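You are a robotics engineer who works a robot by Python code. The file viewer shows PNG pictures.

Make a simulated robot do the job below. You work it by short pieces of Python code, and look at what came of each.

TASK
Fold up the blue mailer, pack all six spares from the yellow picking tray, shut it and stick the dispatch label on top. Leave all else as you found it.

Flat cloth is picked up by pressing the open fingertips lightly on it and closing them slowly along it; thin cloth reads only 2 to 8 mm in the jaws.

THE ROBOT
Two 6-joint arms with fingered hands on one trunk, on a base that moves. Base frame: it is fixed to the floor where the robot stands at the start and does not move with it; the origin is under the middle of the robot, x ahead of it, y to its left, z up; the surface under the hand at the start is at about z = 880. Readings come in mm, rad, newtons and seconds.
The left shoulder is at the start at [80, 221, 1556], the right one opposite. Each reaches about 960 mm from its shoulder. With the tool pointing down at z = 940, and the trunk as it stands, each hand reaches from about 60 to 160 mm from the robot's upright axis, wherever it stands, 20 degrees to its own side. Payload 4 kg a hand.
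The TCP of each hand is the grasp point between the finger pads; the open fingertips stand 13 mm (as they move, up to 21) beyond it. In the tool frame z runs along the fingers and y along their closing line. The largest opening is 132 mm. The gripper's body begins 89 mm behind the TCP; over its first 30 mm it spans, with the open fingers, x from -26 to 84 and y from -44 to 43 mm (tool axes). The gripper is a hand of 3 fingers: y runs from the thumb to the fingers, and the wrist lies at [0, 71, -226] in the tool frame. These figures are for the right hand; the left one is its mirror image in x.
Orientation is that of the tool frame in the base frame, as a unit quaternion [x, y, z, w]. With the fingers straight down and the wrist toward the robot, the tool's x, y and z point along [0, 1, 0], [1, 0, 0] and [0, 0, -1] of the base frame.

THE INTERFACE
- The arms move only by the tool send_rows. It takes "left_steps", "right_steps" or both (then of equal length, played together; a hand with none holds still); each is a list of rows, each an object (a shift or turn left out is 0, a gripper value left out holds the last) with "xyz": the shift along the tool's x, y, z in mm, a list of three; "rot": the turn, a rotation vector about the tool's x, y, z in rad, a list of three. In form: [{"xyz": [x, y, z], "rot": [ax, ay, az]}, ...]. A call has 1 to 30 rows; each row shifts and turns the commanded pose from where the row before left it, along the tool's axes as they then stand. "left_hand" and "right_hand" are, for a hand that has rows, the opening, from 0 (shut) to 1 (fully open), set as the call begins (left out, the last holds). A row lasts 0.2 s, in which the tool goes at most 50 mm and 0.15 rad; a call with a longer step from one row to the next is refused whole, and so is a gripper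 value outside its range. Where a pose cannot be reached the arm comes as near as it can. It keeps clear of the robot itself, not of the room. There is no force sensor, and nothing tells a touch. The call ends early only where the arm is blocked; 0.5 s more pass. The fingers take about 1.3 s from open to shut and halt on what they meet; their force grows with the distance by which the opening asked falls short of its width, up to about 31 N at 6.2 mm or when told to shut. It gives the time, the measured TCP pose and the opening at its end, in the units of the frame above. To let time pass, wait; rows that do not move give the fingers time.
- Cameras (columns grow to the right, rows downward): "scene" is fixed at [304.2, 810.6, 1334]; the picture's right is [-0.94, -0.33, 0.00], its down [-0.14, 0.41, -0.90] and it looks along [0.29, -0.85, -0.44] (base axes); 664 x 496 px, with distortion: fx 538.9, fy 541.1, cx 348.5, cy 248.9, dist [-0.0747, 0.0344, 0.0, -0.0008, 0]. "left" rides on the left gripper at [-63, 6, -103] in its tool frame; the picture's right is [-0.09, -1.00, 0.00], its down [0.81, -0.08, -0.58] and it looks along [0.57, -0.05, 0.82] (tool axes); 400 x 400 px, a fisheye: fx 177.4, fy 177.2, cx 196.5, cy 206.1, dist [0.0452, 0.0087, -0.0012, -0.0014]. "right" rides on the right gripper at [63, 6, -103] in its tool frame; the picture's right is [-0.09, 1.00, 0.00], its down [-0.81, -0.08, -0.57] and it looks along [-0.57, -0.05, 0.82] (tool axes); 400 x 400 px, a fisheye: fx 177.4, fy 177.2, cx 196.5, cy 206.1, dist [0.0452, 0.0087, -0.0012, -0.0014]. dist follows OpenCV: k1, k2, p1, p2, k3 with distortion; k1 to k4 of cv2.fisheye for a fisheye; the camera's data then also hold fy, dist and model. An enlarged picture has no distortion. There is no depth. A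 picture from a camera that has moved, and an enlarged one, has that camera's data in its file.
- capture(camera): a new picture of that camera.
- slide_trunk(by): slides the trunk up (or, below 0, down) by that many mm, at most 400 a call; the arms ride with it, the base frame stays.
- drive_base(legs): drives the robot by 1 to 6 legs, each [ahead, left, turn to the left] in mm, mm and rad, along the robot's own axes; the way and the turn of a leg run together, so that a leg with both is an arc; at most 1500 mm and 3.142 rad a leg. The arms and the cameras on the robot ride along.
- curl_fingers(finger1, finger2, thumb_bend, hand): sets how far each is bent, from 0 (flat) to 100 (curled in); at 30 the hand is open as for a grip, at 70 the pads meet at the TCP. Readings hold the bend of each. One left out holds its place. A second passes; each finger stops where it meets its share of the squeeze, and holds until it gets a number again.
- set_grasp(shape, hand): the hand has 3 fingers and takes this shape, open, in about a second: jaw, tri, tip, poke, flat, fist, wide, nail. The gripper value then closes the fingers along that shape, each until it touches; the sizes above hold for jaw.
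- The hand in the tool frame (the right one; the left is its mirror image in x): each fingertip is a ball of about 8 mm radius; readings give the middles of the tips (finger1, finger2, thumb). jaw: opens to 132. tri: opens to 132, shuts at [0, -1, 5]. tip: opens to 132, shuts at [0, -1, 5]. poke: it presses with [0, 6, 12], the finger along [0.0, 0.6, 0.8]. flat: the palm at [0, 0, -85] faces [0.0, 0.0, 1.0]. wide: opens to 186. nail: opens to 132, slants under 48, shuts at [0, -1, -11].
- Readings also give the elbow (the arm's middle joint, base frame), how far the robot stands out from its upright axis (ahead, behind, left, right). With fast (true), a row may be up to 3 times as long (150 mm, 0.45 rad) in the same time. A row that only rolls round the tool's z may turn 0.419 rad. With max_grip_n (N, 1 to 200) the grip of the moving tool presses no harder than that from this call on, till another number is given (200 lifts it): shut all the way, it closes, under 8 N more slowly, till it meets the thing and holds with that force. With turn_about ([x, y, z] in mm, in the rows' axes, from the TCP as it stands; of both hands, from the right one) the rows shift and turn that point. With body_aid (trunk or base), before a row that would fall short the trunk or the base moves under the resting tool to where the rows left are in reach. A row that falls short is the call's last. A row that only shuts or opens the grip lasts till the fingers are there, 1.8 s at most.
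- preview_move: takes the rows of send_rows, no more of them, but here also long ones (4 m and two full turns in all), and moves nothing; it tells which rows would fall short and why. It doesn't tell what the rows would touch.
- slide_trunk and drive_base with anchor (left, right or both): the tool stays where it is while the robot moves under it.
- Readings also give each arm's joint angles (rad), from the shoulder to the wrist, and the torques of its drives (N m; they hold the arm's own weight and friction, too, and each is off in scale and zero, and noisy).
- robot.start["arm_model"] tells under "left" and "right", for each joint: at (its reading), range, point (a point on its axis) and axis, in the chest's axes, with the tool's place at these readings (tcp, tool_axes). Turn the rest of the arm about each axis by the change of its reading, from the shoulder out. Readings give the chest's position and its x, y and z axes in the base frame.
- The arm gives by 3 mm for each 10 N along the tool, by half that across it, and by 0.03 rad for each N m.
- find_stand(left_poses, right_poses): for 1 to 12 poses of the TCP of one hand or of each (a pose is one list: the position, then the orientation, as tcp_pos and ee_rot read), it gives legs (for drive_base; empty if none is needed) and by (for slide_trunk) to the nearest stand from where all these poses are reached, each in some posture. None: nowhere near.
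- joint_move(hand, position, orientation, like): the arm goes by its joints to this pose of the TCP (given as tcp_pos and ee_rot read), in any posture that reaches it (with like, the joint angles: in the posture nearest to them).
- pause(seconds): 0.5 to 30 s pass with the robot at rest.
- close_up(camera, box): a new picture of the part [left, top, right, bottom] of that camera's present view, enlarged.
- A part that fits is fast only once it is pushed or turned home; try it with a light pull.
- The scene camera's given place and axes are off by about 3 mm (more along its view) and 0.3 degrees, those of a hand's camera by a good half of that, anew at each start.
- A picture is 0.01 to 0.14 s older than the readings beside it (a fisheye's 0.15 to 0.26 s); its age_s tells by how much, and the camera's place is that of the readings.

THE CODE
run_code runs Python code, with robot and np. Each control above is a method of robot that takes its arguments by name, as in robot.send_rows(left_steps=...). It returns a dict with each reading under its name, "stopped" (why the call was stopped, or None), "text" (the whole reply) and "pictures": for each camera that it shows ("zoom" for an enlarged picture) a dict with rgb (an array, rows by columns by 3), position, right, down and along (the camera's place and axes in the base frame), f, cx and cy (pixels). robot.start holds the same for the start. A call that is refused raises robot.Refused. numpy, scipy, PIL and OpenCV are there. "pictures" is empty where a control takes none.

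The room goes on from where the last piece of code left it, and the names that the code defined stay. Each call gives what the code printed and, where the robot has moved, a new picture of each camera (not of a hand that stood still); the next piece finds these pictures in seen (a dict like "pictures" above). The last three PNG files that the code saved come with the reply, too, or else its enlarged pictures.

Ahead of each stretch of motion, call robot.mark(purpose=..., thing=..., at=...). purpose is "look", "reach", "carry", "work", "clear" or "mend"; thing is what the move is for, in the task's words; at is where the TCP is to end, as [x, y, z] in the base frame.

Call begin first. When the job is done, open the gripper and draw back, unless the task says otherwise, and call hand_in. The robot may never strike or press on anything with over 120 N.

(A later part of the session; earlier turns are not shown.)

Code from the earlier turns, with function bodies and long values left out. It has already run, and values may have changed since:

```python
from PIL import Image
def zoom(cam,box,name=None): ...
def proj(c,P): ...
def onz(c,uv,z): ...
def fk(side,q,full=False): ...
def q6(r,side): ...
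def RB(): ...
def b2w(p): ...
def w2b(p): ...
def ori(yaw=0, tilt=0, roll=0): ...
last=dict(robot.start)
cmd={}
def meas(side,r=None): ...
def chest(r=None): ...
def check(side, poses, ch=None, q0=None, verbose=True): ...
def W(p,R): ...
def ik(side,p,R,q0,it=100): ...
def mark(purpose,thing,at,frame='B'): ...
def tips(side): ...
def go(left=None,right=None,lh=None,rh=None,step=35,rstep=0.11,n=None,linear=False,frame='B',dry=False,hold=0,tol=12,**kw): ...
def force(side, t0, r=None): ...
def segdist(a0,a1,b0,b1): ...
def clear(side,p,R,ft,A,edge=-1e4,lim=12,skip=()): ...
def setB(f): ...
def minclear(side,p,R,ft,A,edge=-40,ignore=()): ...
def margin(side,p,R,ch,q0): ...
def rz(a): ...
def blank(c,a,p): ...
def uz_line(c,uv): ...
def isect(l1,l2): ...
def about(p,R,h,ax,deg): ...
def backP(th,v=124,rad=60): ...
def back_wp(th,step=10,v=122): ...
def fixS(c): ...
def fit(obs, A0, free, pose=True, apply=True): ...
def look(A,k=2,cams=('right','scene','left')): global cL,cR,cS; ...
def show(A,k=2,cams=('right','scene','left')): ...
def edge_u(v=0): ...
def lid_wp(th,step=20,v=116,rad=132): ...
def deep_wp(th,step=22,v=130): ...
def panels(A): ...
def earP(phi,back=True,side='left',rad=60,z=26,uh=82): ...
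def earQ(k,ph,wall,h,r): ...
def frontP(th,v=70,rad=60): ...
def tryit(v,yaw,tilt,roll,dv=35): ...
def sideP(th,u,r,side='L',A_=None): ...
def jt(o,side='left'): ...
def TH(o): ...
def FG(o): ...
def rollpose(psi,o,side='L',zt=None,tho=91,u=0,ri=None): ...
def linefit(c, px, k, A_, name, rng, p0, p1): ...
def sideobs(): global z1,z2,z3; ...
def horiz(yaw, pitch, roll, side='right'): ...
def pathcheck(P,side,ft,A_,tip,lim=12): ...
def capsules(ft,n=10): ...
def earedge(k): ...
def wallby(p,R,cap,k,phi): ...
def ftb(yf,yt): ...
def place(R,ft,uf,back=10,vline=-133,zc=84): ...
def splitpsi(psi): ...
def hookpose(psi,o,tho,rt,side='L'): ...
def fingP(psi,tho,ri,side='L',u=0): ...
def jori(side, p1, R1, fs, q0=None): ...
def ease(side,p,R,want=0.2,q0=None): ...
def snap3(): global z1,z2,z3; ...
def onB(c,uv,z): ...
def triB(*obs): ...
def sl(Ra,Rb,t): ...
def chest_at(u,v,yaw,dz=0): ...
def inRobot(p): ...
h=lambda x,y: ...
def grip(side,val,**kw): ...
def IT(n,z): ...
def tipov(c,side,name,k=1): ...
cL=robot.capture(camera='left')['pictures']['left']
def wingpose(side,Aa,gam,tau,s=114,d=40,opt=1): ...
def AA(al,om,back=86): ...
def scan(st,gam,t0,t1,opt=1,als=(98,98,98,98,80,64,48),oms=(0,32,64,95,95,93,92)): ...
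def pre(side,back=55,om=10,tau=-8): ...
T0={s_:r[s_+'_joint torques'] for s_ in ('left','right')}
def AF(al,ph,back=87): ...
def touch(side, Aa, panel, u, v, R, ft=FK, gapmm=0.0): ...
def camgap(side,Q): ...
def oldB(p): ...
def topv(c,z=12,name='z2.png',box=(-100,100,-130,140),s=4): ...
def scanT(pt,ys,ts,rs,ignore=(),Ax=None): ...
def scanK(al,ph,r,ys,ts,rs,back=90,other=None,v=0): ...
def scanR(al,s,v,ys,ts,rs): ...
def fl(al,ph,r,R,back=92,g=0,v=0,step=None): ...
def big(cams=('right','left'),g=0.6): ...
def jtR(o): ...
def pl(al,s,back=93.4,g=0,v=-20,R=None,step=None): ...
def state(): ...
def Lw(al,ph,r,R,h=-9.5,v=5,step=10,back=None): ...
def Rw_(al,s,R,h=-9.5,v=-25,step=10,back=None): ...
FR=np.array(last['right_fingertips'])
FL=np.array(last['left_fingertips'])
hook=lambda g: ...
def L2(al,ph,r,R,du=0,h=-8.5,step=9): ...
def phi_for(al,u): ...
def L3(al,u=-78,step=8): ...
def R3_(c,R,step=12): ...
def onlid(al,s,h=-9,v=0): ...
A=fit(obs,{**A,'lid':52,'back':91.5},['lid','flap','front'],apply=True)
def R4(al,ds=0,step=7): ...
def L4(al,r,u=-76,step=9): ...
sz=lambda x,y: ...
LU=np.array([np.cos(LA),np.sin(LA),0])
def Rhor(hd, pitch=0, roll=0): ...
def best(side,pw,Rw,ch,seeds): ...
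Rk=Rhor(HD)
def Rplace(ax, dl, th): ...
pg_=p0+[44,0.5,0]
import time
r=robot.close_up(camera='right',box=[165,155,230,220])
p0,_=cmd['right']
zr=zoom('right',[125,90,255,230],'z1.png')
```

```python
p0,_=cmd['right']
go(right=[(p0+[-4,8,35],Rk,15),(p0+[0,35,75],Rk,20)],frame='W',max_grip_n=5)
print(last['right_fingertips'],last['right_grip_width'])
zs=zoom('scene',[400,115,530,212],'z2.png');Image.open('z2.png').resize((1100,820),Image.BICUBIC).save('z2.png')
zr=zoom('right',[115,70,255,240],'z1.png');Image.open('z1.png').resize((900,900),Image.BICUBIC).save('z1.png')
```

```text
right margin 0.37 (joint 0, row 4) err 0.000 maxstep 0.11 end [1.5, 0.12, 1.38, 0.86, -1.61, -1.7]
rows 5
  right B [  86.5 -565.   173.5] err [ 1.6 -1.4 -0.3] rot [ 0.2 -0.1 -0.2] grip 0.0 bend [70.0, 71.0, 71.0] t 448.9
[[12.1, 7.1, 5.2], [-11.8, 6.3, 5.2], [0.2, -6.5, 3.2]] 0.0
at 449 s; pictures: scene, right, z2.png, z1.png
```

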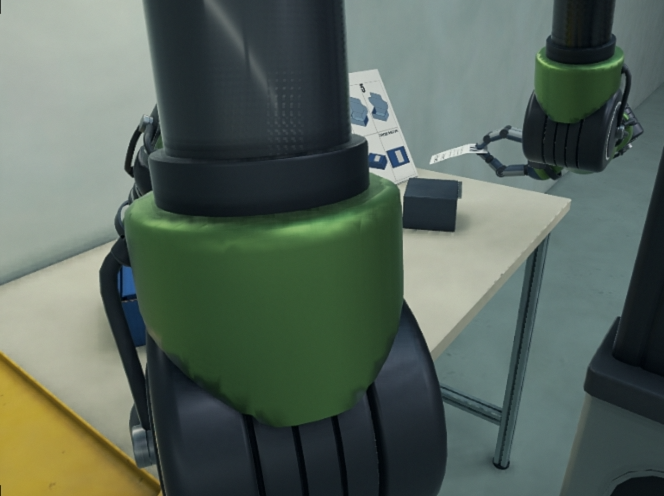

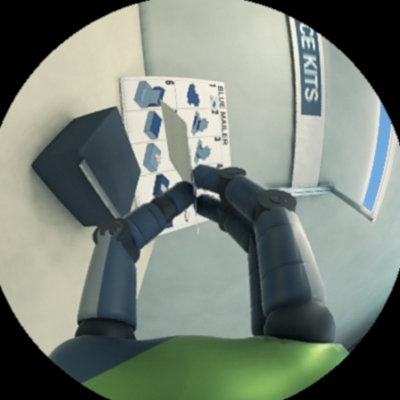

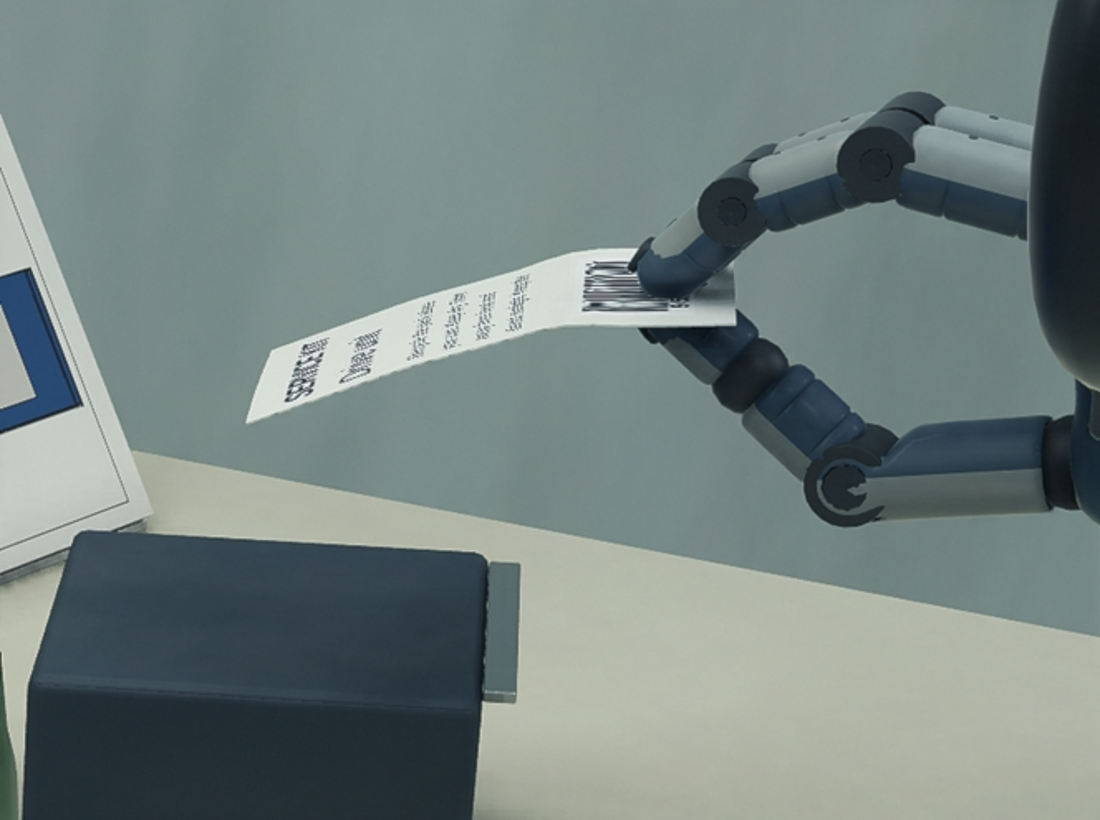

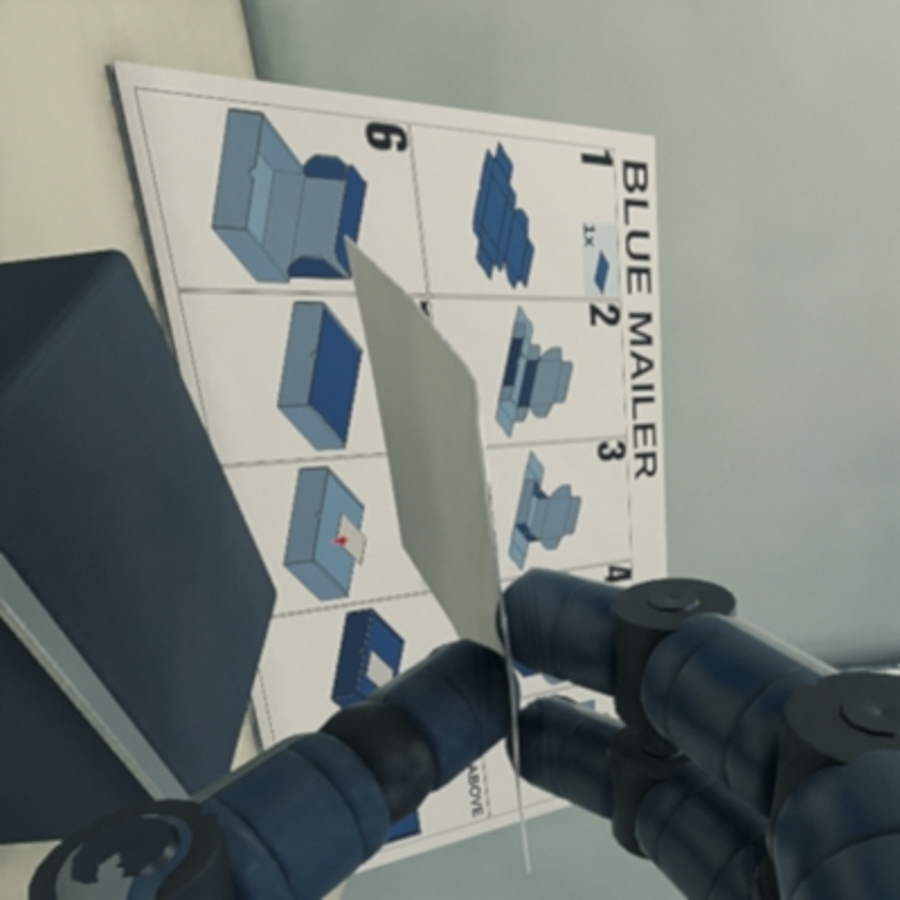

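```python
k9=lambda x,y:((x+.5)/2.25-.5,(y+.5)/2.25-.5)
pw,Rw=meas('right');LT=[]
for a,b in [((246,423),(346,236)),((271,350),(404,547))]:
    p,e=triB((zs,sz(*a)),(zr,k9(*b)));LT.append((b2w(p)-pw)@Rw);print(LT[-1].round(1),e)
LT=np.array(LT);print('width',np.linalg.norm(LT[0]-LT[1]),'offset angle',np.degrees(np.arctan2(*(LT[0]-LT[1])[[2,0]])),'mid',LT.mean(0))
Rpl=Rplace(0,-16,23);ppl=np.array([-42,0,121.])
qP=np.array([-0.81,0.16,1.38,-0.52,-1.65,1.56]);m,qP=margin('right',ppl,Rpl,chest(),qP);print(m,qP.round(2))
def bodyq(side,p,R,q0):
    cp,C=chest();q,e=ik(side,C.T@(p-cp),C.T@R,q0,40)
    pp,RR,pts,axs=fk(side,q,True);pts=pts@C.T+cp;ax=axs@C.T
    wc=p+R@[0,71,-226];palm=p+R@[0,0,-122];sx=1 if side=='right' else -1
    return {'upper':(pts[1],pts[2],58),'elbow':(pts[2]-ax[2]*30,pts[2]+ax[2]*30,68),'fore':(pts[2],wc,45),'wrist':(wc-ax[4]*30,wc+ax[4]*30,48),'flange':(wc,p+R@[0,12,-155],38),'palm':(palm,palm,46),'cam':(p+R@[sx*45,6,-115],p+R@[sx*72,6,-112],18),'fing':(p+R@[0,40,-85],p+R@[0,30,-20],24),'thumb':(p+R@[0,-40,-85],p+R@[0,-35,-10],14)}
def gapb(a,b): return min((round(segdist(x[0],x[1],y[0],y[1])-x[2]-y[2]),k,m) for k,x in a.items() for m,y in b.items())
bR=bodyq('right',*W(ppl,Rpl),qP);print({k:[w2b(x).round().tolist() for x in v[:2]] for k,v in bR.items() if k in('upper','fore')})
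qK=q6(last,'left');out=[]
for y in (-150,-130,-110,-90,-70):
  for t in (20,35,50):
    for ro in (-20,-5,10,25):
        R=ori(y,t,ro);p=np.array([42,5,94.])
        m,q=margin('left',p,R,chest(),qK)
        if m<0.15: continue
        out.append((gapb(bodyq('left',*W(p,R),q),bR),y,t,ro,round(float(m),2),int(camgap('left',[q])[0])))
out.sort(key=lambda o:-o[0][0])
for o in out[:14]: print(o)
```

```text
[ 64.6 -29.8  85.4] [2.4, 2.4]
[ -9.2 -33.6 105. ] [2.5, 2.5]
width 76.43116075683959 offset angle -14.94377603794831 mid [ 27.7 -31.7  95.2]
0.34259873091686344 [-0.8  0.2  1.4 -0.5 -1.7  1.5]
{'upper': [[-325.0, -364.0, 674.0], [-300.0, -269.0, 310.0]], 'fore': [[-300.0, -269.0, 310.0], [-214.0, 62.0, 271.0]]}
((29, 'fore', 'wrist'), -130, 20, -5, 0.31, 319)
((28, 'fore', 'wrist'), -110, 20, -5, 0.31, 319)
((27, 'elbow', 'fore'), -150, 20, -5, 0.34, 319)
((23, 'cam', 'fing'), -90, 20, -5, 0.34, 319)
((19, 'fore', 'wrist'), -90, 35, -5, 0.25, 319)
((15, 'fore', 'wrist'), -130, 35, 10, 0.26, 319)
((12, 'cam', 'fing'), -70, 20, -5, 0.37, 319)
((-12, 'fore', 'wrist'), -70, 35, -5, 0.44, 318)
((-13, 'fore', 'wrist'), -150, 20, 10, 0.37, 318)
((-15, 'fore', 'wrist'), -110, 50, 25, 0.39, 317)
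((-17, 'fore', 'wrist'), -110, 35, 10, 0.52, 318)
((-20, 'fore', 'fore'), -70, 20, 10, 0.44, 313)
((-20, 'fore', 'wrist'), -70, 50, -5, 0.46, 317)
((-21, 'fore', 'wrist'), -130, 20, 10, 0.66, 316)
at 449 s; pictures: none, as the robot has not moved
```

```python
for th,H in ((19,35),(24,36),(32,30)):
    Rpl=Rplace(0,-15,th);ppl=np.array([-44,0,84.+H]);m,qP=margin('right',ppl,Rpl,chest(),qP)
    bR=bodyq('right',*W(ppl,Rpl),qP);print(th,H,round(m,2),clear('right',ppl,Rpl,[[12,7,5],[-12,7,5],[0,-6.5,3]],A,lim=12))
    out=[]
    for y in (-160,-145,-130,-115,-100):
      for t in (0,10,20,30):
        for ro in (-16,-10,-4,2):
            R=ori(y,t,ro);p=np.array([44,10,94.])
            m,q=margin('left',p,R,chest(),qK)
            if m<0.15: continue
            out.append((gapb(bodyq('left',*W(p,R),q),bR),y,t,ro,round(float(m),2),q[2].round(2)))
    out.sort(key=lambda o:-o[0][0])
    for o in out[:5]: print('  ',o)
```

```text
19 35 0.39 th0-front:6 th1-front:7 th1-lid:8 th1-flap:9 th0-lid:11 th0-flap:11
   ((48, 'fing', 'fing'), -115, 10, -10, 0.22, np.float64(0.57))
   ((45, 'fore', 'wrist'), -100, 30, -4, 0.21, np.float64(0.56))
   ((41, 'fing', 'fing'), -130, 30, 2, 0.19, np.float64(0.54))
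   ((39, 'elbow', 'fore'), -130, 20, -4, 0.33, np.float64(0.68))
   ((38, 'fore', 'wrist'), -115, 20, -4, 0.33, np.float64(0.68))
24 36 0.34 th0-front:12
   ((39, 'elbow', 'fore'), -115, 10, -10, 0.22, np.float64(0.57))
   ((33, 'fing', 'fing'), -160, 20, -10, 0.24, np.float64(0.59))
   ((30, 'fore', 'wrist'), -130, 30, 2, 0.19, np.float64(0.54))
   ((26, 'elbow', 'fore'), -145, 10, -16, 0.29, np.float64(0.64))
   ((26, 'fore', 'wrist'), -100, 30, -4, 0.21, np.float64(0.56))
32 30 0.29 
   ((27, 'fore', 'wrist'), -115, 10, -10, 0.22, np.float64(0.57))
   ((22, 'fore', 'wrist'), -160, 20, -10, 0.24, np.float64(0.59))
   ((16, 'fore', 'fore'), -145, 10, -16, 0.29, np.float64(0.64))
   ((11, 'fore', 'fore'), -130, 10, -10, 0.35, np.float64(0.7))
   ((10, 'fore', 'wrist'), -130, 30, 2, 0.19, np.float64(0.54))
at 449 s; pictures: none, as the robot has not moved
```

```python
Rpl=Rplace(0,-15,19);Rpin=ori(-118,18,-5)
pW,RW=W(np.array([-24,-3,160.]),Rpl);p0,R0w=cmd['right']
wr=[(np.array([470,-110,1075.]),sl(R0w,RW,0.12)),(np.array([590,40,1085.]),sl(R0w,RW,0.45)),(np.array([700,160,1070.]),sl(R0w,RW,0.85)),(pW,RW)]
pL0,RL0w=cmd['left'];pH,RH=W(np.array([45,55,160.]),Rpin)
wl=[(b2w([-110,50,165]),sl(RL0w,RH,0.3)),(b2w([5,70,180]),sl(RL0w,RH,0.85)),(b2w([42,62,172]),RH),(pH,RH)]
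P=go(left=wl,right=wr,frame='W',dry=True,step=42)
QL=check('left',P['left']);QR=check('right',P['right'])
for i in range(len(QL)):
    p,R=P['right'][i];tipw=p+LT@R.T
    print(i,p.round(),QR[i].round(1),'label',tipw.mean(0).round(),gapb(bodyq('left',*P['left'][i],QL[i]),bodyq('right',p,R,QR[i])),round(minclear('left',w2b(P['left'][i][0]),RB().T@P['left'][i][1],FL,A,edge=-1e4)),camgap('left',[QL[i]]))
```

```text
left margin 0.39 (joint 4, row 7) err 0.000 maxstep 0.16 end [-0.48, 0.69, 0.95, -0.37, -1.51, -2.13]
right margin 0.31 (joint 4, row 13) err 0.000 maxstep 0.72 end [-0.77, 0.14, 1.51, -0.56, -1.7, 1.46]
rows 14 right hand would fall short: row 6, 7, 8, 9, 10, 11, 12, 13, 14 (row 6: the arm would meet the robot's body; short by 22.0 mm and 0.035 rad; no clear posture reaches the last pose from here; it does with the base 0.0 mm ahead and 100.0 to the left; it does with the tool turned by [0.471, 0.244, -0.035] rad about the base axes; with body_aid the robot looks for a place from which the rows are in reach)
left fingertips at the last pose, as now bent (base frame): [[833.0, 201.0, 1042.0], [840.0, 178.0, 1039.0], [835.0, 189.0, 1044.0]]
right fingertips at the last pose, as now bent (base frame): [[762.0, 204.0, 1045.0], [741.0, 193.0, 1046.0], [748.0, 203.0, 1034.0]]
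left margin 0.39 (joint 4, row 7) err 0.000 maxstep 0.16 end [-0.48, 0.69, 0.95, -0.37, -1.51, -2.13]
right margin 0.31 (joint 4, row 13) err 0.000 maxstep 0.72 end [-0.77, 0.14, 1.51, -0.56, -1.7, 1.46]
0 [ 415. -208. 1061.] [ 1.5 -0.   1.6  0.9 -1.6 -1.6] label [ 513. -197. 1028.] (259, 'wrist', 'elbow') 68 [206.]
1 [ 434. -171. 1067.] [ 1.4 -0.1  1.7  0.8 -1.6 -1.6] label [ 532. -163. 1033.] (239, 'wrist', 'elbow') 71 [222.]
2 [ 454. -135. 1072.] [ 1.4 -0.3  1.9  0.8 -1.5 -1.5] label [ 552. -130. 1038.] (208, 'elbow', 'elbow') 75 [238.]
3 [ 476. -101. 1076.] [ 1.3 -0.4  2.   0.8 -1.4 -1.4] label [ 574.  -99. 1040.] (150, 'elbow', 'elbow') 77 [254.]
4 [ 500.  -67. 1079.] [ 1.2 -0.5  2.1  0.8 -1.3 -1.3] label [ 597.  -72. 1041.] (109, 'elbow', 'elbow') 78 [273.]
5 [ 526.  -34. 1082.] [ 0.9 -0.6  2.2  0.7 -1.1 -1. ] label [ 622.  -45. 1041.] (136, 'elbow', 'elbow') 81 [291.]
6 [ 554.   -2. 1084.] [ 0.5 -0.7  2.2  0.4 -0.8 -0.5] label [ 647.  -20. 1041.] (235, 'elbow', 'elbow') 85 [304.]
7 [ 581.   29. 1085.] [ 0.1 -0.7  2.2 -0.1 -0.8  0.2] label [ 672.    6. 1040.] (201, 'elbow', 'wrist') 86 [312.]
8 [ 608.   61. 1084.] [-0.3 -0.6  2.2 -0.4 -1.   0.7] label [ 695.   30. 1036.] (144, 'elbow', 'wrist') 86 [316.]
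9 [ 636.   93. 1082.] [-0.5 -0.5  2.1 -0.5 -1.3  1. ] label [ 718.   54. 1031.] (88, 'elbow', 'wrist') 84 [317.]
10 [ 664.  124. 1078.] [-0.6 -0.3  2.  -0.6 -1.5  1.1] label [ 741.   78. 1023.] (37, 'elbow', 'wrist') 82 [318.]
11 [ 693.  153. 1072.] [-0.7 -0.2  1.9 -0.6 -1.6  1.2] label [ 762.  101. 1014.] (3, 'elbow', 'wrist') 78 [319.]
12 [ 721.  180. 1060.] [-0.8 -0.   1.7 -0.6 -1.7  1.3] label [ 784.  122. 1001.] (-3, 'fore', 'wrist') 73 [319.]
13 [ 749.  204. 1040.] [-0.8  0.1  1.5 -0.6 -1.7  1.5] label [806. 143. 978.] (0, 'fore', 'wrist') 65 [319.]
at 449 s; pictures: scene
```

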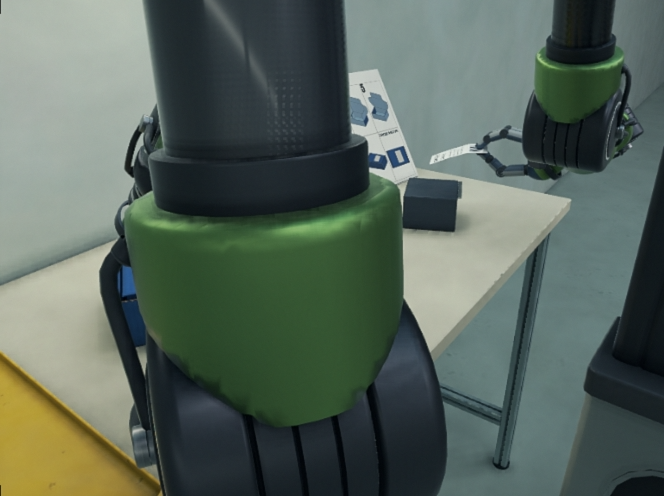

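```python
Rap=Rplace(0,-15,12)
RP_=[(np.array([-24,-40,160.]),Rplace(10,-15,8)),(np.array([-24,-3,152.]),Rap),(np.array([-24,-3,141.]),Rpl),(np.array([-38,-3,118.]),Rpl)]
BR=[];q=qP
for p,R in RP_:
    m,q=margin('right',p,R,chest(),q);BR.append(bodyq('right',*W(p,R),q))
out=[]
for pos in [(50,65,125),(60,70,135),(40,90,130),(60,100,140),(30,130,140),(70,40,135)]:
  for y in (-135,-118,-100):
    for t in (8,18,28):
      for ro in (-12,-5):
        R=ori(y,t,ro);p=np.array(pos,float)
        m,q=margin('left',p,R,chest(),qK)
        if m<0.2: continue
        b=bodyq('left',*W(p,R),q)
        out.append((min(gapb(b,x)[0] for x in BR),pos,y,t,ro,round(float(m),2)))
out.sort(key=lambda o:-o[0])
for o in out[:14]: print(o)
# board's near edge from the right camera and the scene
cR=robot.capture(camera='right')['pictures']['right']
zb=zoom('scene',[330,55,450,215],'z1.png')
print(triB((zr,k9(116,63)),(cL,h(0,0)))[0] if False else '')
for nm,a in (('bottom near',(116,63)),): print(nm,onz(zr,np.array([k9(*a)]),882).round())
```

```text
(48, (30, 130, 140), -135, 28, -5, 0.3)
(46, (70, 40, 135), -100, 18, -5, 0.26)
(44, (30, 130, 140), -118, 28, -5, 0.34)
(44, (70, 40, 135), -118, 18, -5, 0.27)
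(43, (30, 130, 140), -100, 18, -12, 0.3)
(41, (40, 90, 130), -118, 28, -5, 0.26)
(40, (60, 70, 135), -118, 8, -12, 0.29)
(40, (70, 40, 135), -135, 18, -5, 0.31)
(40, (70, 40, 135), -100, 8, -5, 0.33)
(39, (30, 130, 140), -100, 28, -5, 0.42)
(38, (50, 65, 125), -135, 18, -12, 0.22)
(38, (40, 90, 130), -118, 18, -12, 0.25)
(38, (60, 100, 140), -100, 18, -5, 0.34)
(37, (60, 100, 140), -118, 8, -12, 0.31)

bottom near [[ 764. -159.  882.]]
at 449 s; pictures: z1.png
```

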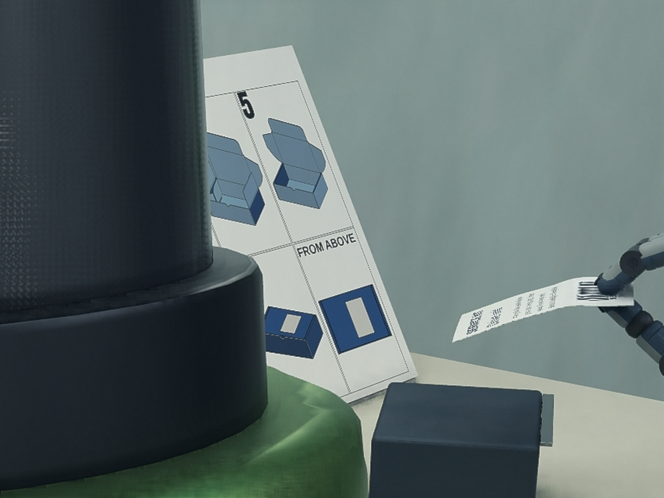

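```python
Rpin=ori(-112,18,-5)
pH,RH=W(np.array([62,60,138.]),Rpin)
wl=[(b2w([-100,50,160]),sl(RL0w,RH,0.35)),(b2w([20,66,158]),sl(RL0w,RH,0.9)),(b2w([58,62,142]),RH),(pH+[0,0,1],RH),(pH,RH)]
pW,RW=W(np.array([-24,-3,152.]),Rap)
wr=[(np.array([520,-170,1068.]),Rhor(-8,2)),(np.array([660,-60,1068.]),Rhor(-14,4)),(np.array([730,70,1058.]),Rhor(-32,6)),(np.array([742,165,1042.]),Rhor(-53,9)),(pW,RW)]
P=go(left=wl,right=wr,frame='W',dry=True,step=40,rstep=0.09)
QL=check('left',P['left']);QR=check('right',P['right'])
for i in range(len(QL)):
    p,R=P['right'][i];tipw=p+LT@R.T
    print(i,p.round(),QR[i].round(1),'label',w2b(tipw.mean(0)).round(),tipw.mean(0).round(),gapb(bodyq('left',*P['left'][i],QL[i]),bodyq('right',p,R,QR[i])),round(minclear('left',w2b(P['left'][i][0]),RB().T@P['left'][i][1],FL,A,edge=-1e4)),round(minclear('right',w2b(p),RB().T@R,FR,A,edge=-1e4)))
```

```text
left margin 0.41 (joint 4, row 6) err 0.000 maxstep 0.18 end [-0.47, 0.78, 0.71, -0.39, -1.42, -1.98]
right margin 0.39 (joint 4, row 18) err 0.000 maxstep 0.45 end [-0.81, 0.14, 1.42, -0.67, -1.62, 1.56]
rows 19 every row is in reach
left fingertips at the last pose, as now bent (base frame): [[847.0, 191.0, 1020.0], [856.0, 169.0, 1017.0], [850.0, 179.0, 1022.0]]
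right fingertips at the last pose, as now bent (base frame): [[762.0, 204.0, 1038.0], [740.0, 194.0, 1039.0], [748.0, 203.0, 1026.0]]
left margin 0.41 (joint 4, row 6) err 0.000 maxstep 0.18 end [-0.47, 0.78, 0.71, -0.39, -1.42, -1.98]
right margin 0.39 (joint 4, row 18) err 0.000 maxstep 0.45 end [-0.81, 0.14, 1.42, -0.67, -1.62, 1.56]
0 [ 431. -227. 1059.] [ 1.4  0.   1.5  0.9 -1.6 -1.6] label [ 146. -443.  147.] [ 529. -213. 1027.] (273, 'wrist', 'elbow') 65 132
1 [ 463. -207. 1064.] [ 1.4 -0.   1.6  0.9 -1.5 -1.6] label [ 152. -406.  150.] [ 561. -193. 1030.] (266, 'wrist', 'elbow') 68 137
2 [ 495. -187. 1067.] [ 1.3 -0.1  1.7  0.8 -1.5 -1.5] label [ 157. -369.  153.] [ 592. -173. 1033.] (267, 'elbow', 'elbow') 71 142
3 [ 526. -166. 1068.] [ 1.2 -0.1  1.7  0.8 -1.4 -1.4] label [ 162. -331.  153.] [ 623. -152. 1033.] (229, 'elbow', 'elbow') 69 143
4 [ 559. -144. 1068.] [ 1.1 -0.2  1.8  0.8 -1.3 -1.3] label [ 168. -294.  152.] [ 656. -132. 1032.] (198, 'elbow', 'elbow') 65 144
5 [ 591. -122. 1068.] [ 0.9 -0.2  1.8  0.7 -1.2 -1.2] label [ 174. -257.  151.] [ 688. -112. 1031.] (183, 'elbow', 'elbow') 66 144
6 [ 622.  -98. 1068.] [ 0.8 -0.3  1.9  0.7 -1.1 -1.1] label [ 178. -220.  151.] [ 719.  -90. 1031.] (188, 'elbow', 'elbow') 66 145
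7 [ 649.  -73. 1068.] [ 0.6 -0.3  1.9  0.6 -1.  -0.9] label [ 178. -184.  150.] [ 746.  -67. 1030.] (208, 'elbow', 'elbow') 65 145
8 [ 672.  -44. 1068.] [ 0.4 -0.3  1.9  0.4 -0.9 -0.6] label [ 176. -151.  149.] [ 769.  -44. 1029.] (229, 'fing', 'cam') 63 129
9 [ 695.   -9. 1066.] [ 0.2 -0.4  1.9  0.2 -0.8 -0.2] label [ 170. -116.  146.] [ 791.  -17. 1026.] (184, 'fing', 'cam') 58 96
10 [ 715.   27. 1063.] [-0.  -0.4  1.9 -0.1 -0.8  0.2] label [160. -84. 142.] [ 809.   12. 1022.] (146, 'fing', 'cam') 53 67
11 [ 728.   60. 1059.] [-0.2 -0.3  1.9 -0.4 -0.9  0.6] label [148. -58. 138.] [ 821.   38. 1018.] (116, 'fing', 'fing') 48 55
12 [ 733.   87. 1056.] [-0.4 -0.3  1.9 -0.5 -1.   0.8] label [135. -44. 134.] [ 823.   57. 1014.] (93, 'fing', 'fing') 47 53
13 [ 736.  111. 1052.] [-0.5 -0.2  1.8 -0.6 -1.1  1. ] label [123. -33. 129.] [ 823.   74. 1009.] (77, 'fing', 'fing') 46 50
14 [ 738.  132. 1049.] [-0.6 -0.2  1.8 -0.7 -1.3  1.2] label [111. -25. 124.] [ 821.   88. 1004.] (66, 'fing', 'fing') 45 47
15 [ 740.  152. 1045.] [-0.7 -0.1  1.7 -0.7 -1.4  1.3] label [ 99. -17. 119.] [819. 102. 999.] (58, 'elbow', 'wrist') 45 44
16 [ 743.  171. 1041.] [-0.7 -0.   1.6 -0.7 -1.5  1.4] label [ 88. -11. 114.] [817. 115. 994.] (47, 'elbow', 'wrist') 44 40
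17 [ 746.  189. 1036.] [-0.8  0.1  1.5 -0.7 -1.5  1.5] label [ 77.  -5. 107.] [814. 127. 987.] (44, 'elbow', 'wrist') 44 37
18 [ 749.  204. 1032.] [-0.8  0.1  1.4 -0.7 -1.6  1.6] label [ 66.  -1. 100.] [810. 137. 980.] (45, 'elbow', 'wrist') 43 33
at 449 s; pictures: scene
```

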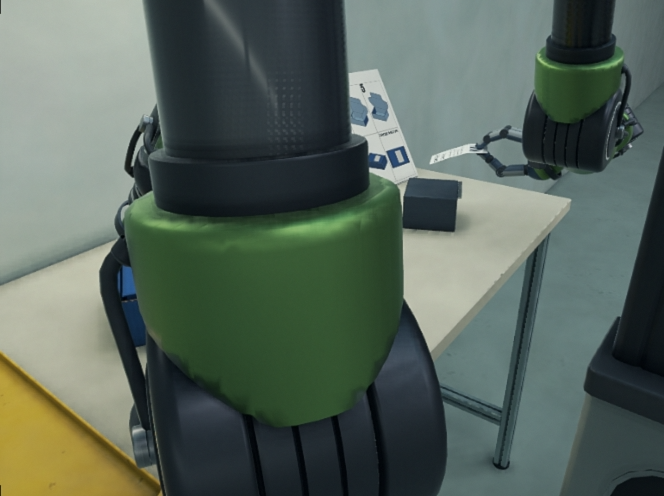

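```python
mark('carry','dispatch label',pW,frame='W')
go(left=wl,right=wr,frame='W',step=38,rstep=0.075)
print(last['right_fingertips'])
look(A,cams=('right','scene','left'))
```

```text
left margin 0.41 (joint 4, row 6) err 0.000 maxstep 0.18 end [-0.47, 0.78, 0.71, -0.39, -1.42, -1.98]
right margin 0.39 (joint 4, row 20) err 0.000 maxstep 0.40 end [-0.81, 0.14, 1.42, -0.67, -1.62, 1.56]
rows 21
  left B [ 61.6  59.6 140.1] err [-0.4 -0.4  2.1] rot [-0.1 -0.1  0.1] grip 0.0 bend [73.0, 74.0, 74.0] t 454.0
  right B [-26.4  -2.7 153.8] err [-2.4  0.3  1.8] rot [ 0.2 -0.   0.3] grip 0.0 bend [71.0, 70.0, 71.0] t 454.0
[[12.1, 7.1, 5.2], [-11.4, 7.5, 4.8], [0.2, -6.5, 3.2]]
at 454 s; pictures: scene, right, left, a1.png, a2.png, a3.png
```

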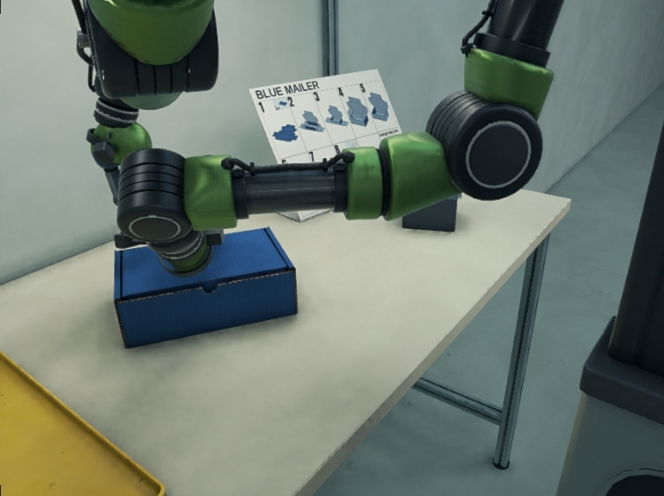

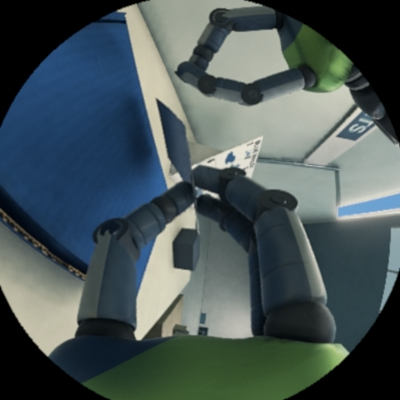

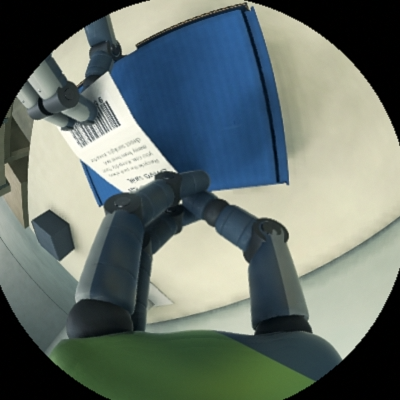

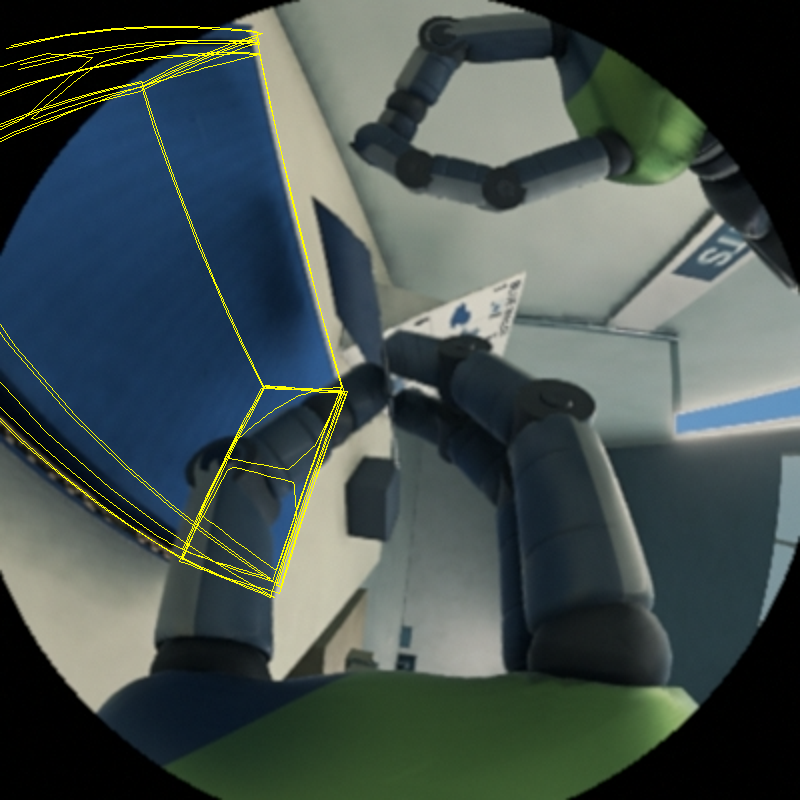

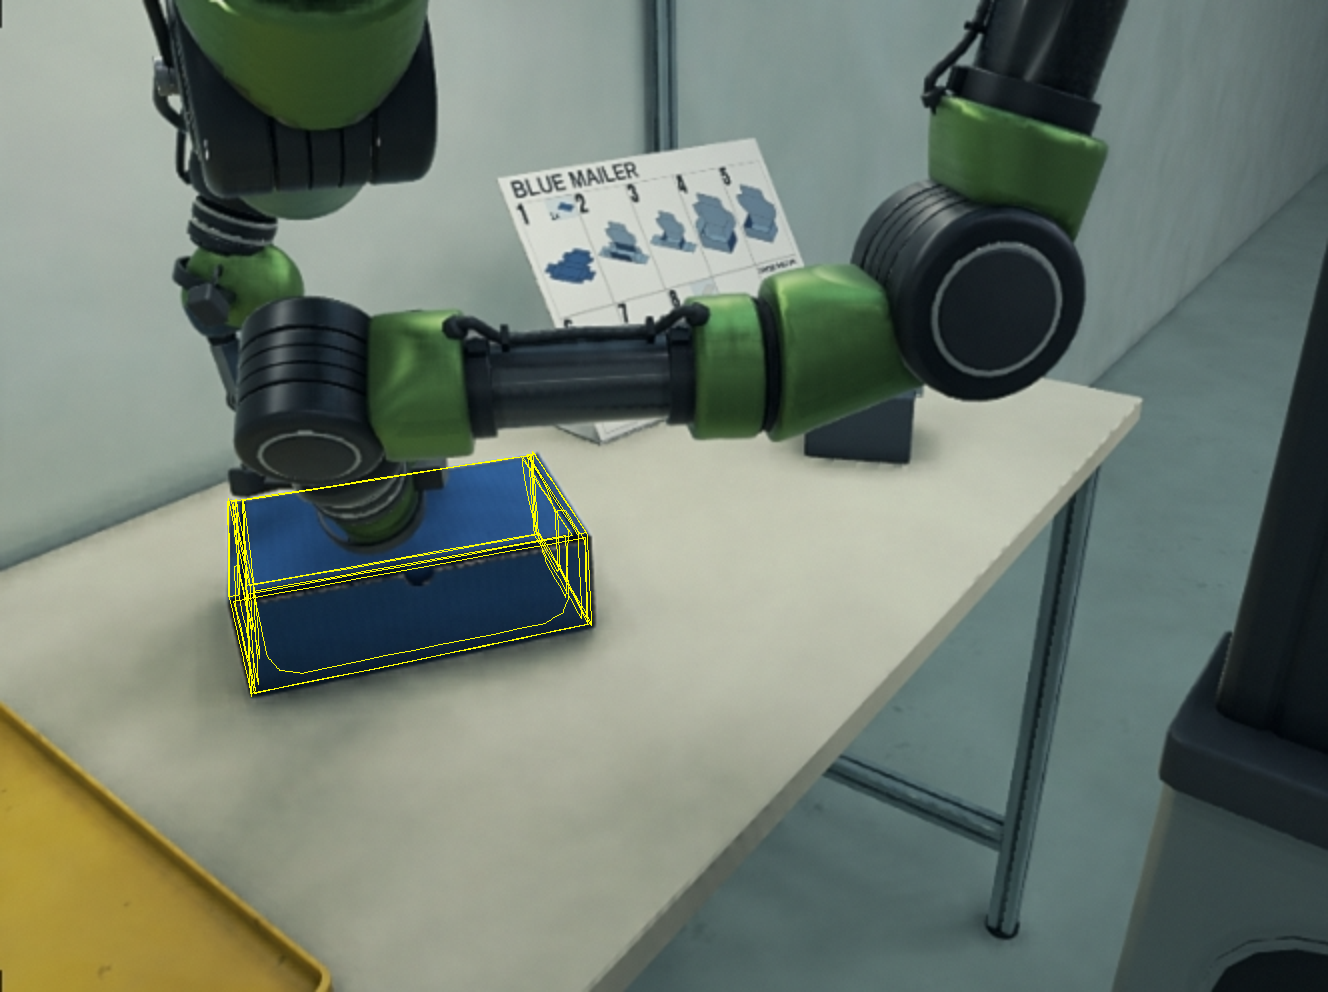

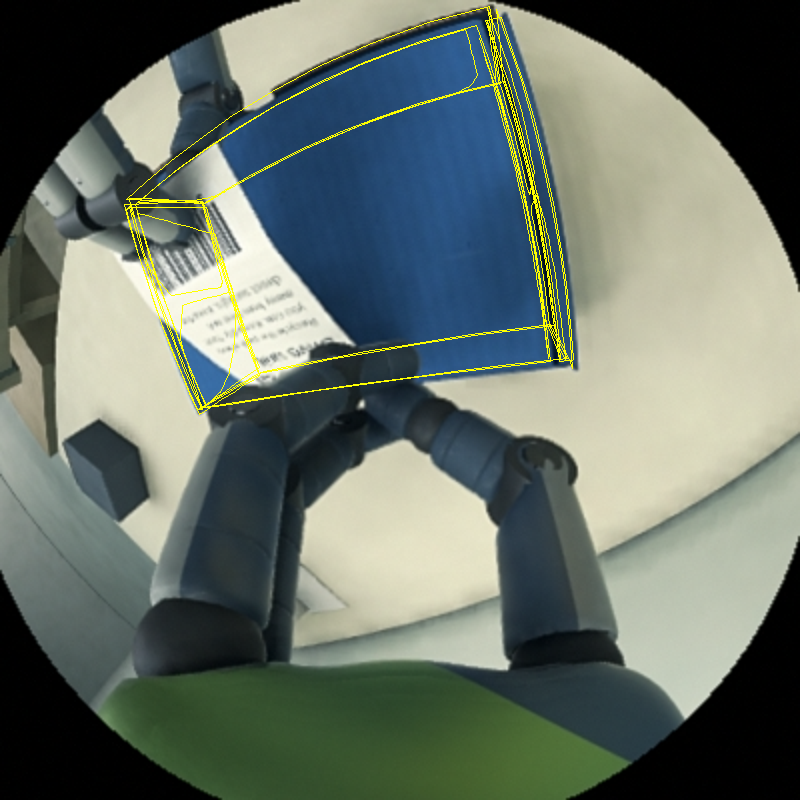

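```python
pw,Rw=meas('right');Pw=pw+LT@Rw.T
print('pred far corners right cam',((proj(cR,Pw)+.5)*2-.5).round(),'B',np.array([w2b(p) for p in Pw]).round(1))
ax=np.array([np.sin(np.radians(15)),0,np.cos(np.radians(15))]);lat=np.array([ax[2],0,-ax[0]]);c0=np.array([3.3,0.5,4])
tab=np.array([c0+a*ax+b*lat for a in (-13,25) for b in (38.3,-38.3)]);Tw=pw+tab@Rw.T
print('pred tab left cam',((proj(cL,Tw)+.5)*3-.5).round(),'far',((proj(cL,Pw)+.5)*3-.5).round())
big(('left',),g=0.8)
zs=zoom('scene',[100,210,310,366],'z2.png');Image.open('z2.png').resize((1100,820),Image.BICUBIC).save('z2.png')
```

```text
pred far corners right cam [[322. 197.]
 [341. 319.]] B [[ 64.2  38.2 104.2]
 [ 63.7 -38.1 100.3]]
pred tab left cam [[342. 189.]
 [158. 341.]
 [412. 356.]
 [218. 456.]] far [[564. 555.]
 [384. 580.]]
at 454 s; pictures: b_left.png, z2.png
```

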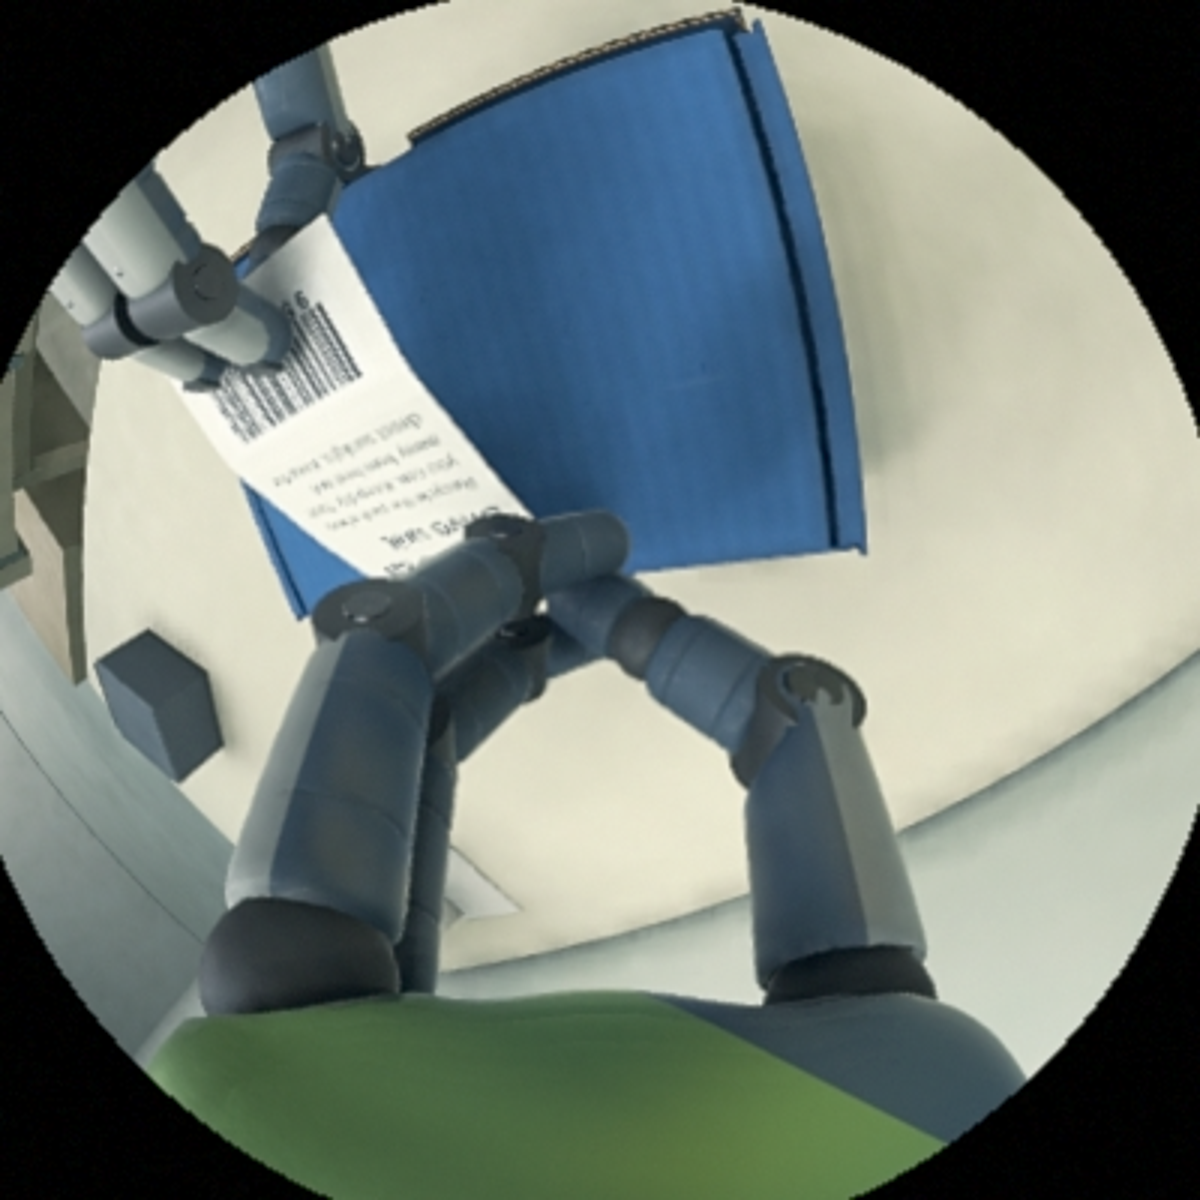

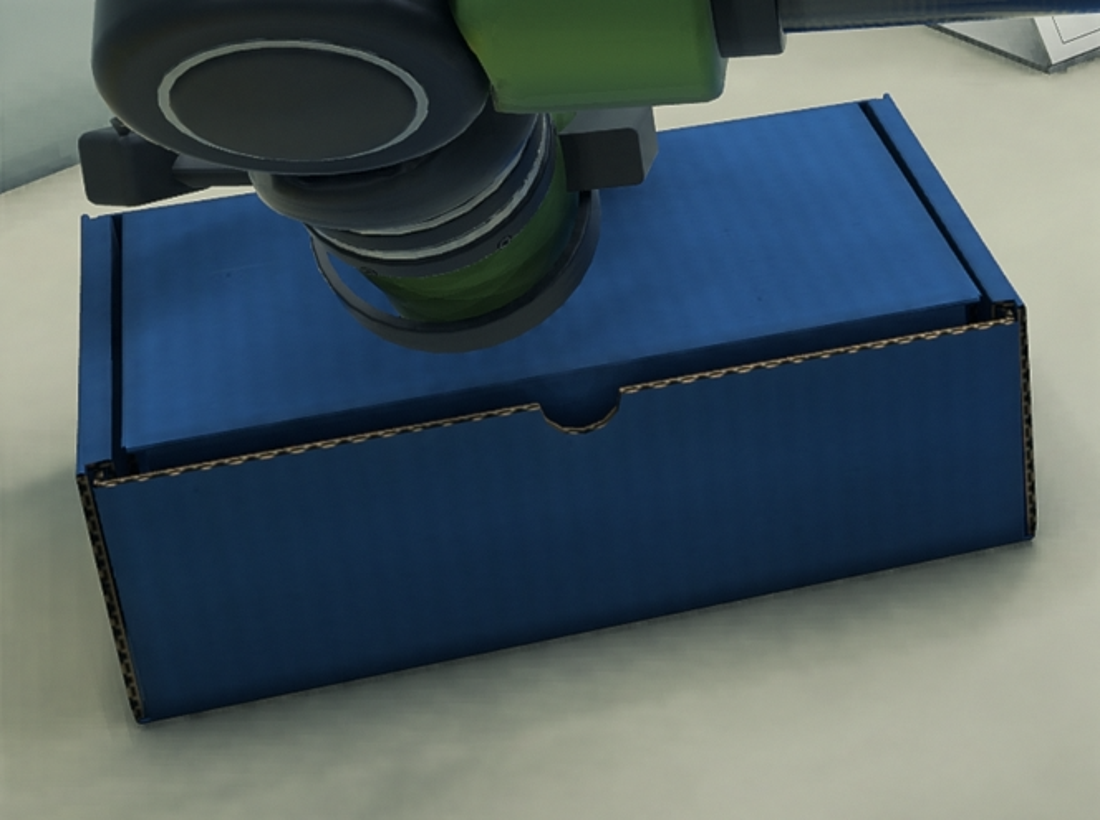

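```python
T0['left']=last['left_joint torques']
FL=np.array(last['left_fingertips'])
zl_=(FL@Rpin.T)[:,2];print(zl_)
zt=83+9.3-zl_.min()
wr=[(np.array([-23,-3,139.5]),Rpl,9),(np.array([-31,-3,127.]),Rpl,8),(np.array([-38,-3,117.5]),Rpl,8),(np.array([-37,-3,117.5]),Rpl,8),(np.array([-35,-3,117.5]),Rpl,8)]
wl=[(np.array([54,42,132.]),Rpin,15),(np.array([46,20,124.]),Rpin,15),(np.array([41,4,113.]),Rpin,15),(np.array([39,0,101.]),Rpin,10),(np.array([39,0,zt-3.5]),Rpin,6)]
P=go(left=wl,right=wr,dry=True)
QL=check('left',P['left']);QR=check('right',P['right'])
print([gapb(bodyq('left',*P['left'][i],QL[i]),bodyq('right',*P['right'][i],QR[i]))[0] for i in range(len(QL))])
mark('carry','dispatch label',wr[-1][0])
go(left=wl,right=wr)
print(tips('left').round(1),force('left',T0['left']).round(1),last['right_fingertips'])
look(A,cams=());big(('right','left'),g=0.8)
```

```text
[-0.6 -4.1  1.5]
left margin 0.55 (joint 4, row 3) err 0.000 maxstep 0.03 end [-0.57, 0.7, 0.72, -0.4, -1.39, -1.87]
right margin 0.37 (joint 4, row 1) err 0.000 maxstep 0.04 end [-0.8, 0.14, 1.38, -0.55, -1.6, 1.56]
rows 8 every row is in reach
left fingertips at the last pose, as now bent (base frame): [[787.0, 169.0, 975.0], [796.0, 147.0, 971.0], [789.0, 157.0, 976.0]]
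right fingertips at the last pose, as now bent (base frame): [[755.0, 212.0, 1003.0], [734.0, 201.0, 1005.0], [741.0, 212.0, 991.0]]
left margin 0.55 (joint 4, row 3) err 0.000 maxstep 0.03 end [-0.57, 0.7, 0.72, -0.4, -1.39, -1.87]
right margin 0.37 (joint 4, row 1) err 0.000 maxstep 0.04 end [-0.8, 0.14, 1.38, -0.55, -1.6, 1.56]
[30, 25, 28, 31, 32, 32, 33, 35]
left margin 0.55 (joint 4, row 3) err 0.000 maxstep 0.03 end [-0.57, 0.7, 0.72, -0.4, -1.39, -1.87]
right margin 0.37 (joint 4, row 1) err 0.000 maxstep 0.04 end [-0.8, 0.14, 1.38, -0.55, -1.6, 1.56]
rows 8
  left B [39.2 -0.8 96.9] err [ 0.2 -0.8  4. ] rot [-0.  -0.2  0.1] grip 0.0 bend [73.0, 74.0, 74.0] t 456.6
  right B [-36.9  -2.7 119.8] err [-1.9  0.3  2.3] rot [ 0.4 -0.2  0.2] grip 0.0 bend [71.0, 71.0, 71.0] t 456.6
[[26.2  2.  96.2]
 [49.9 -4.9 92.8]
 [38.  -3.4 98.4]] [ 0.4 -0.   3.4] [[12.1, 7.1, 5.2], [-11.5, 5.7, 4.3], [0.2, -6.5, 3.2]]
at 457 s; pictures: scene, right, left, b_right.png, b_left.png
```

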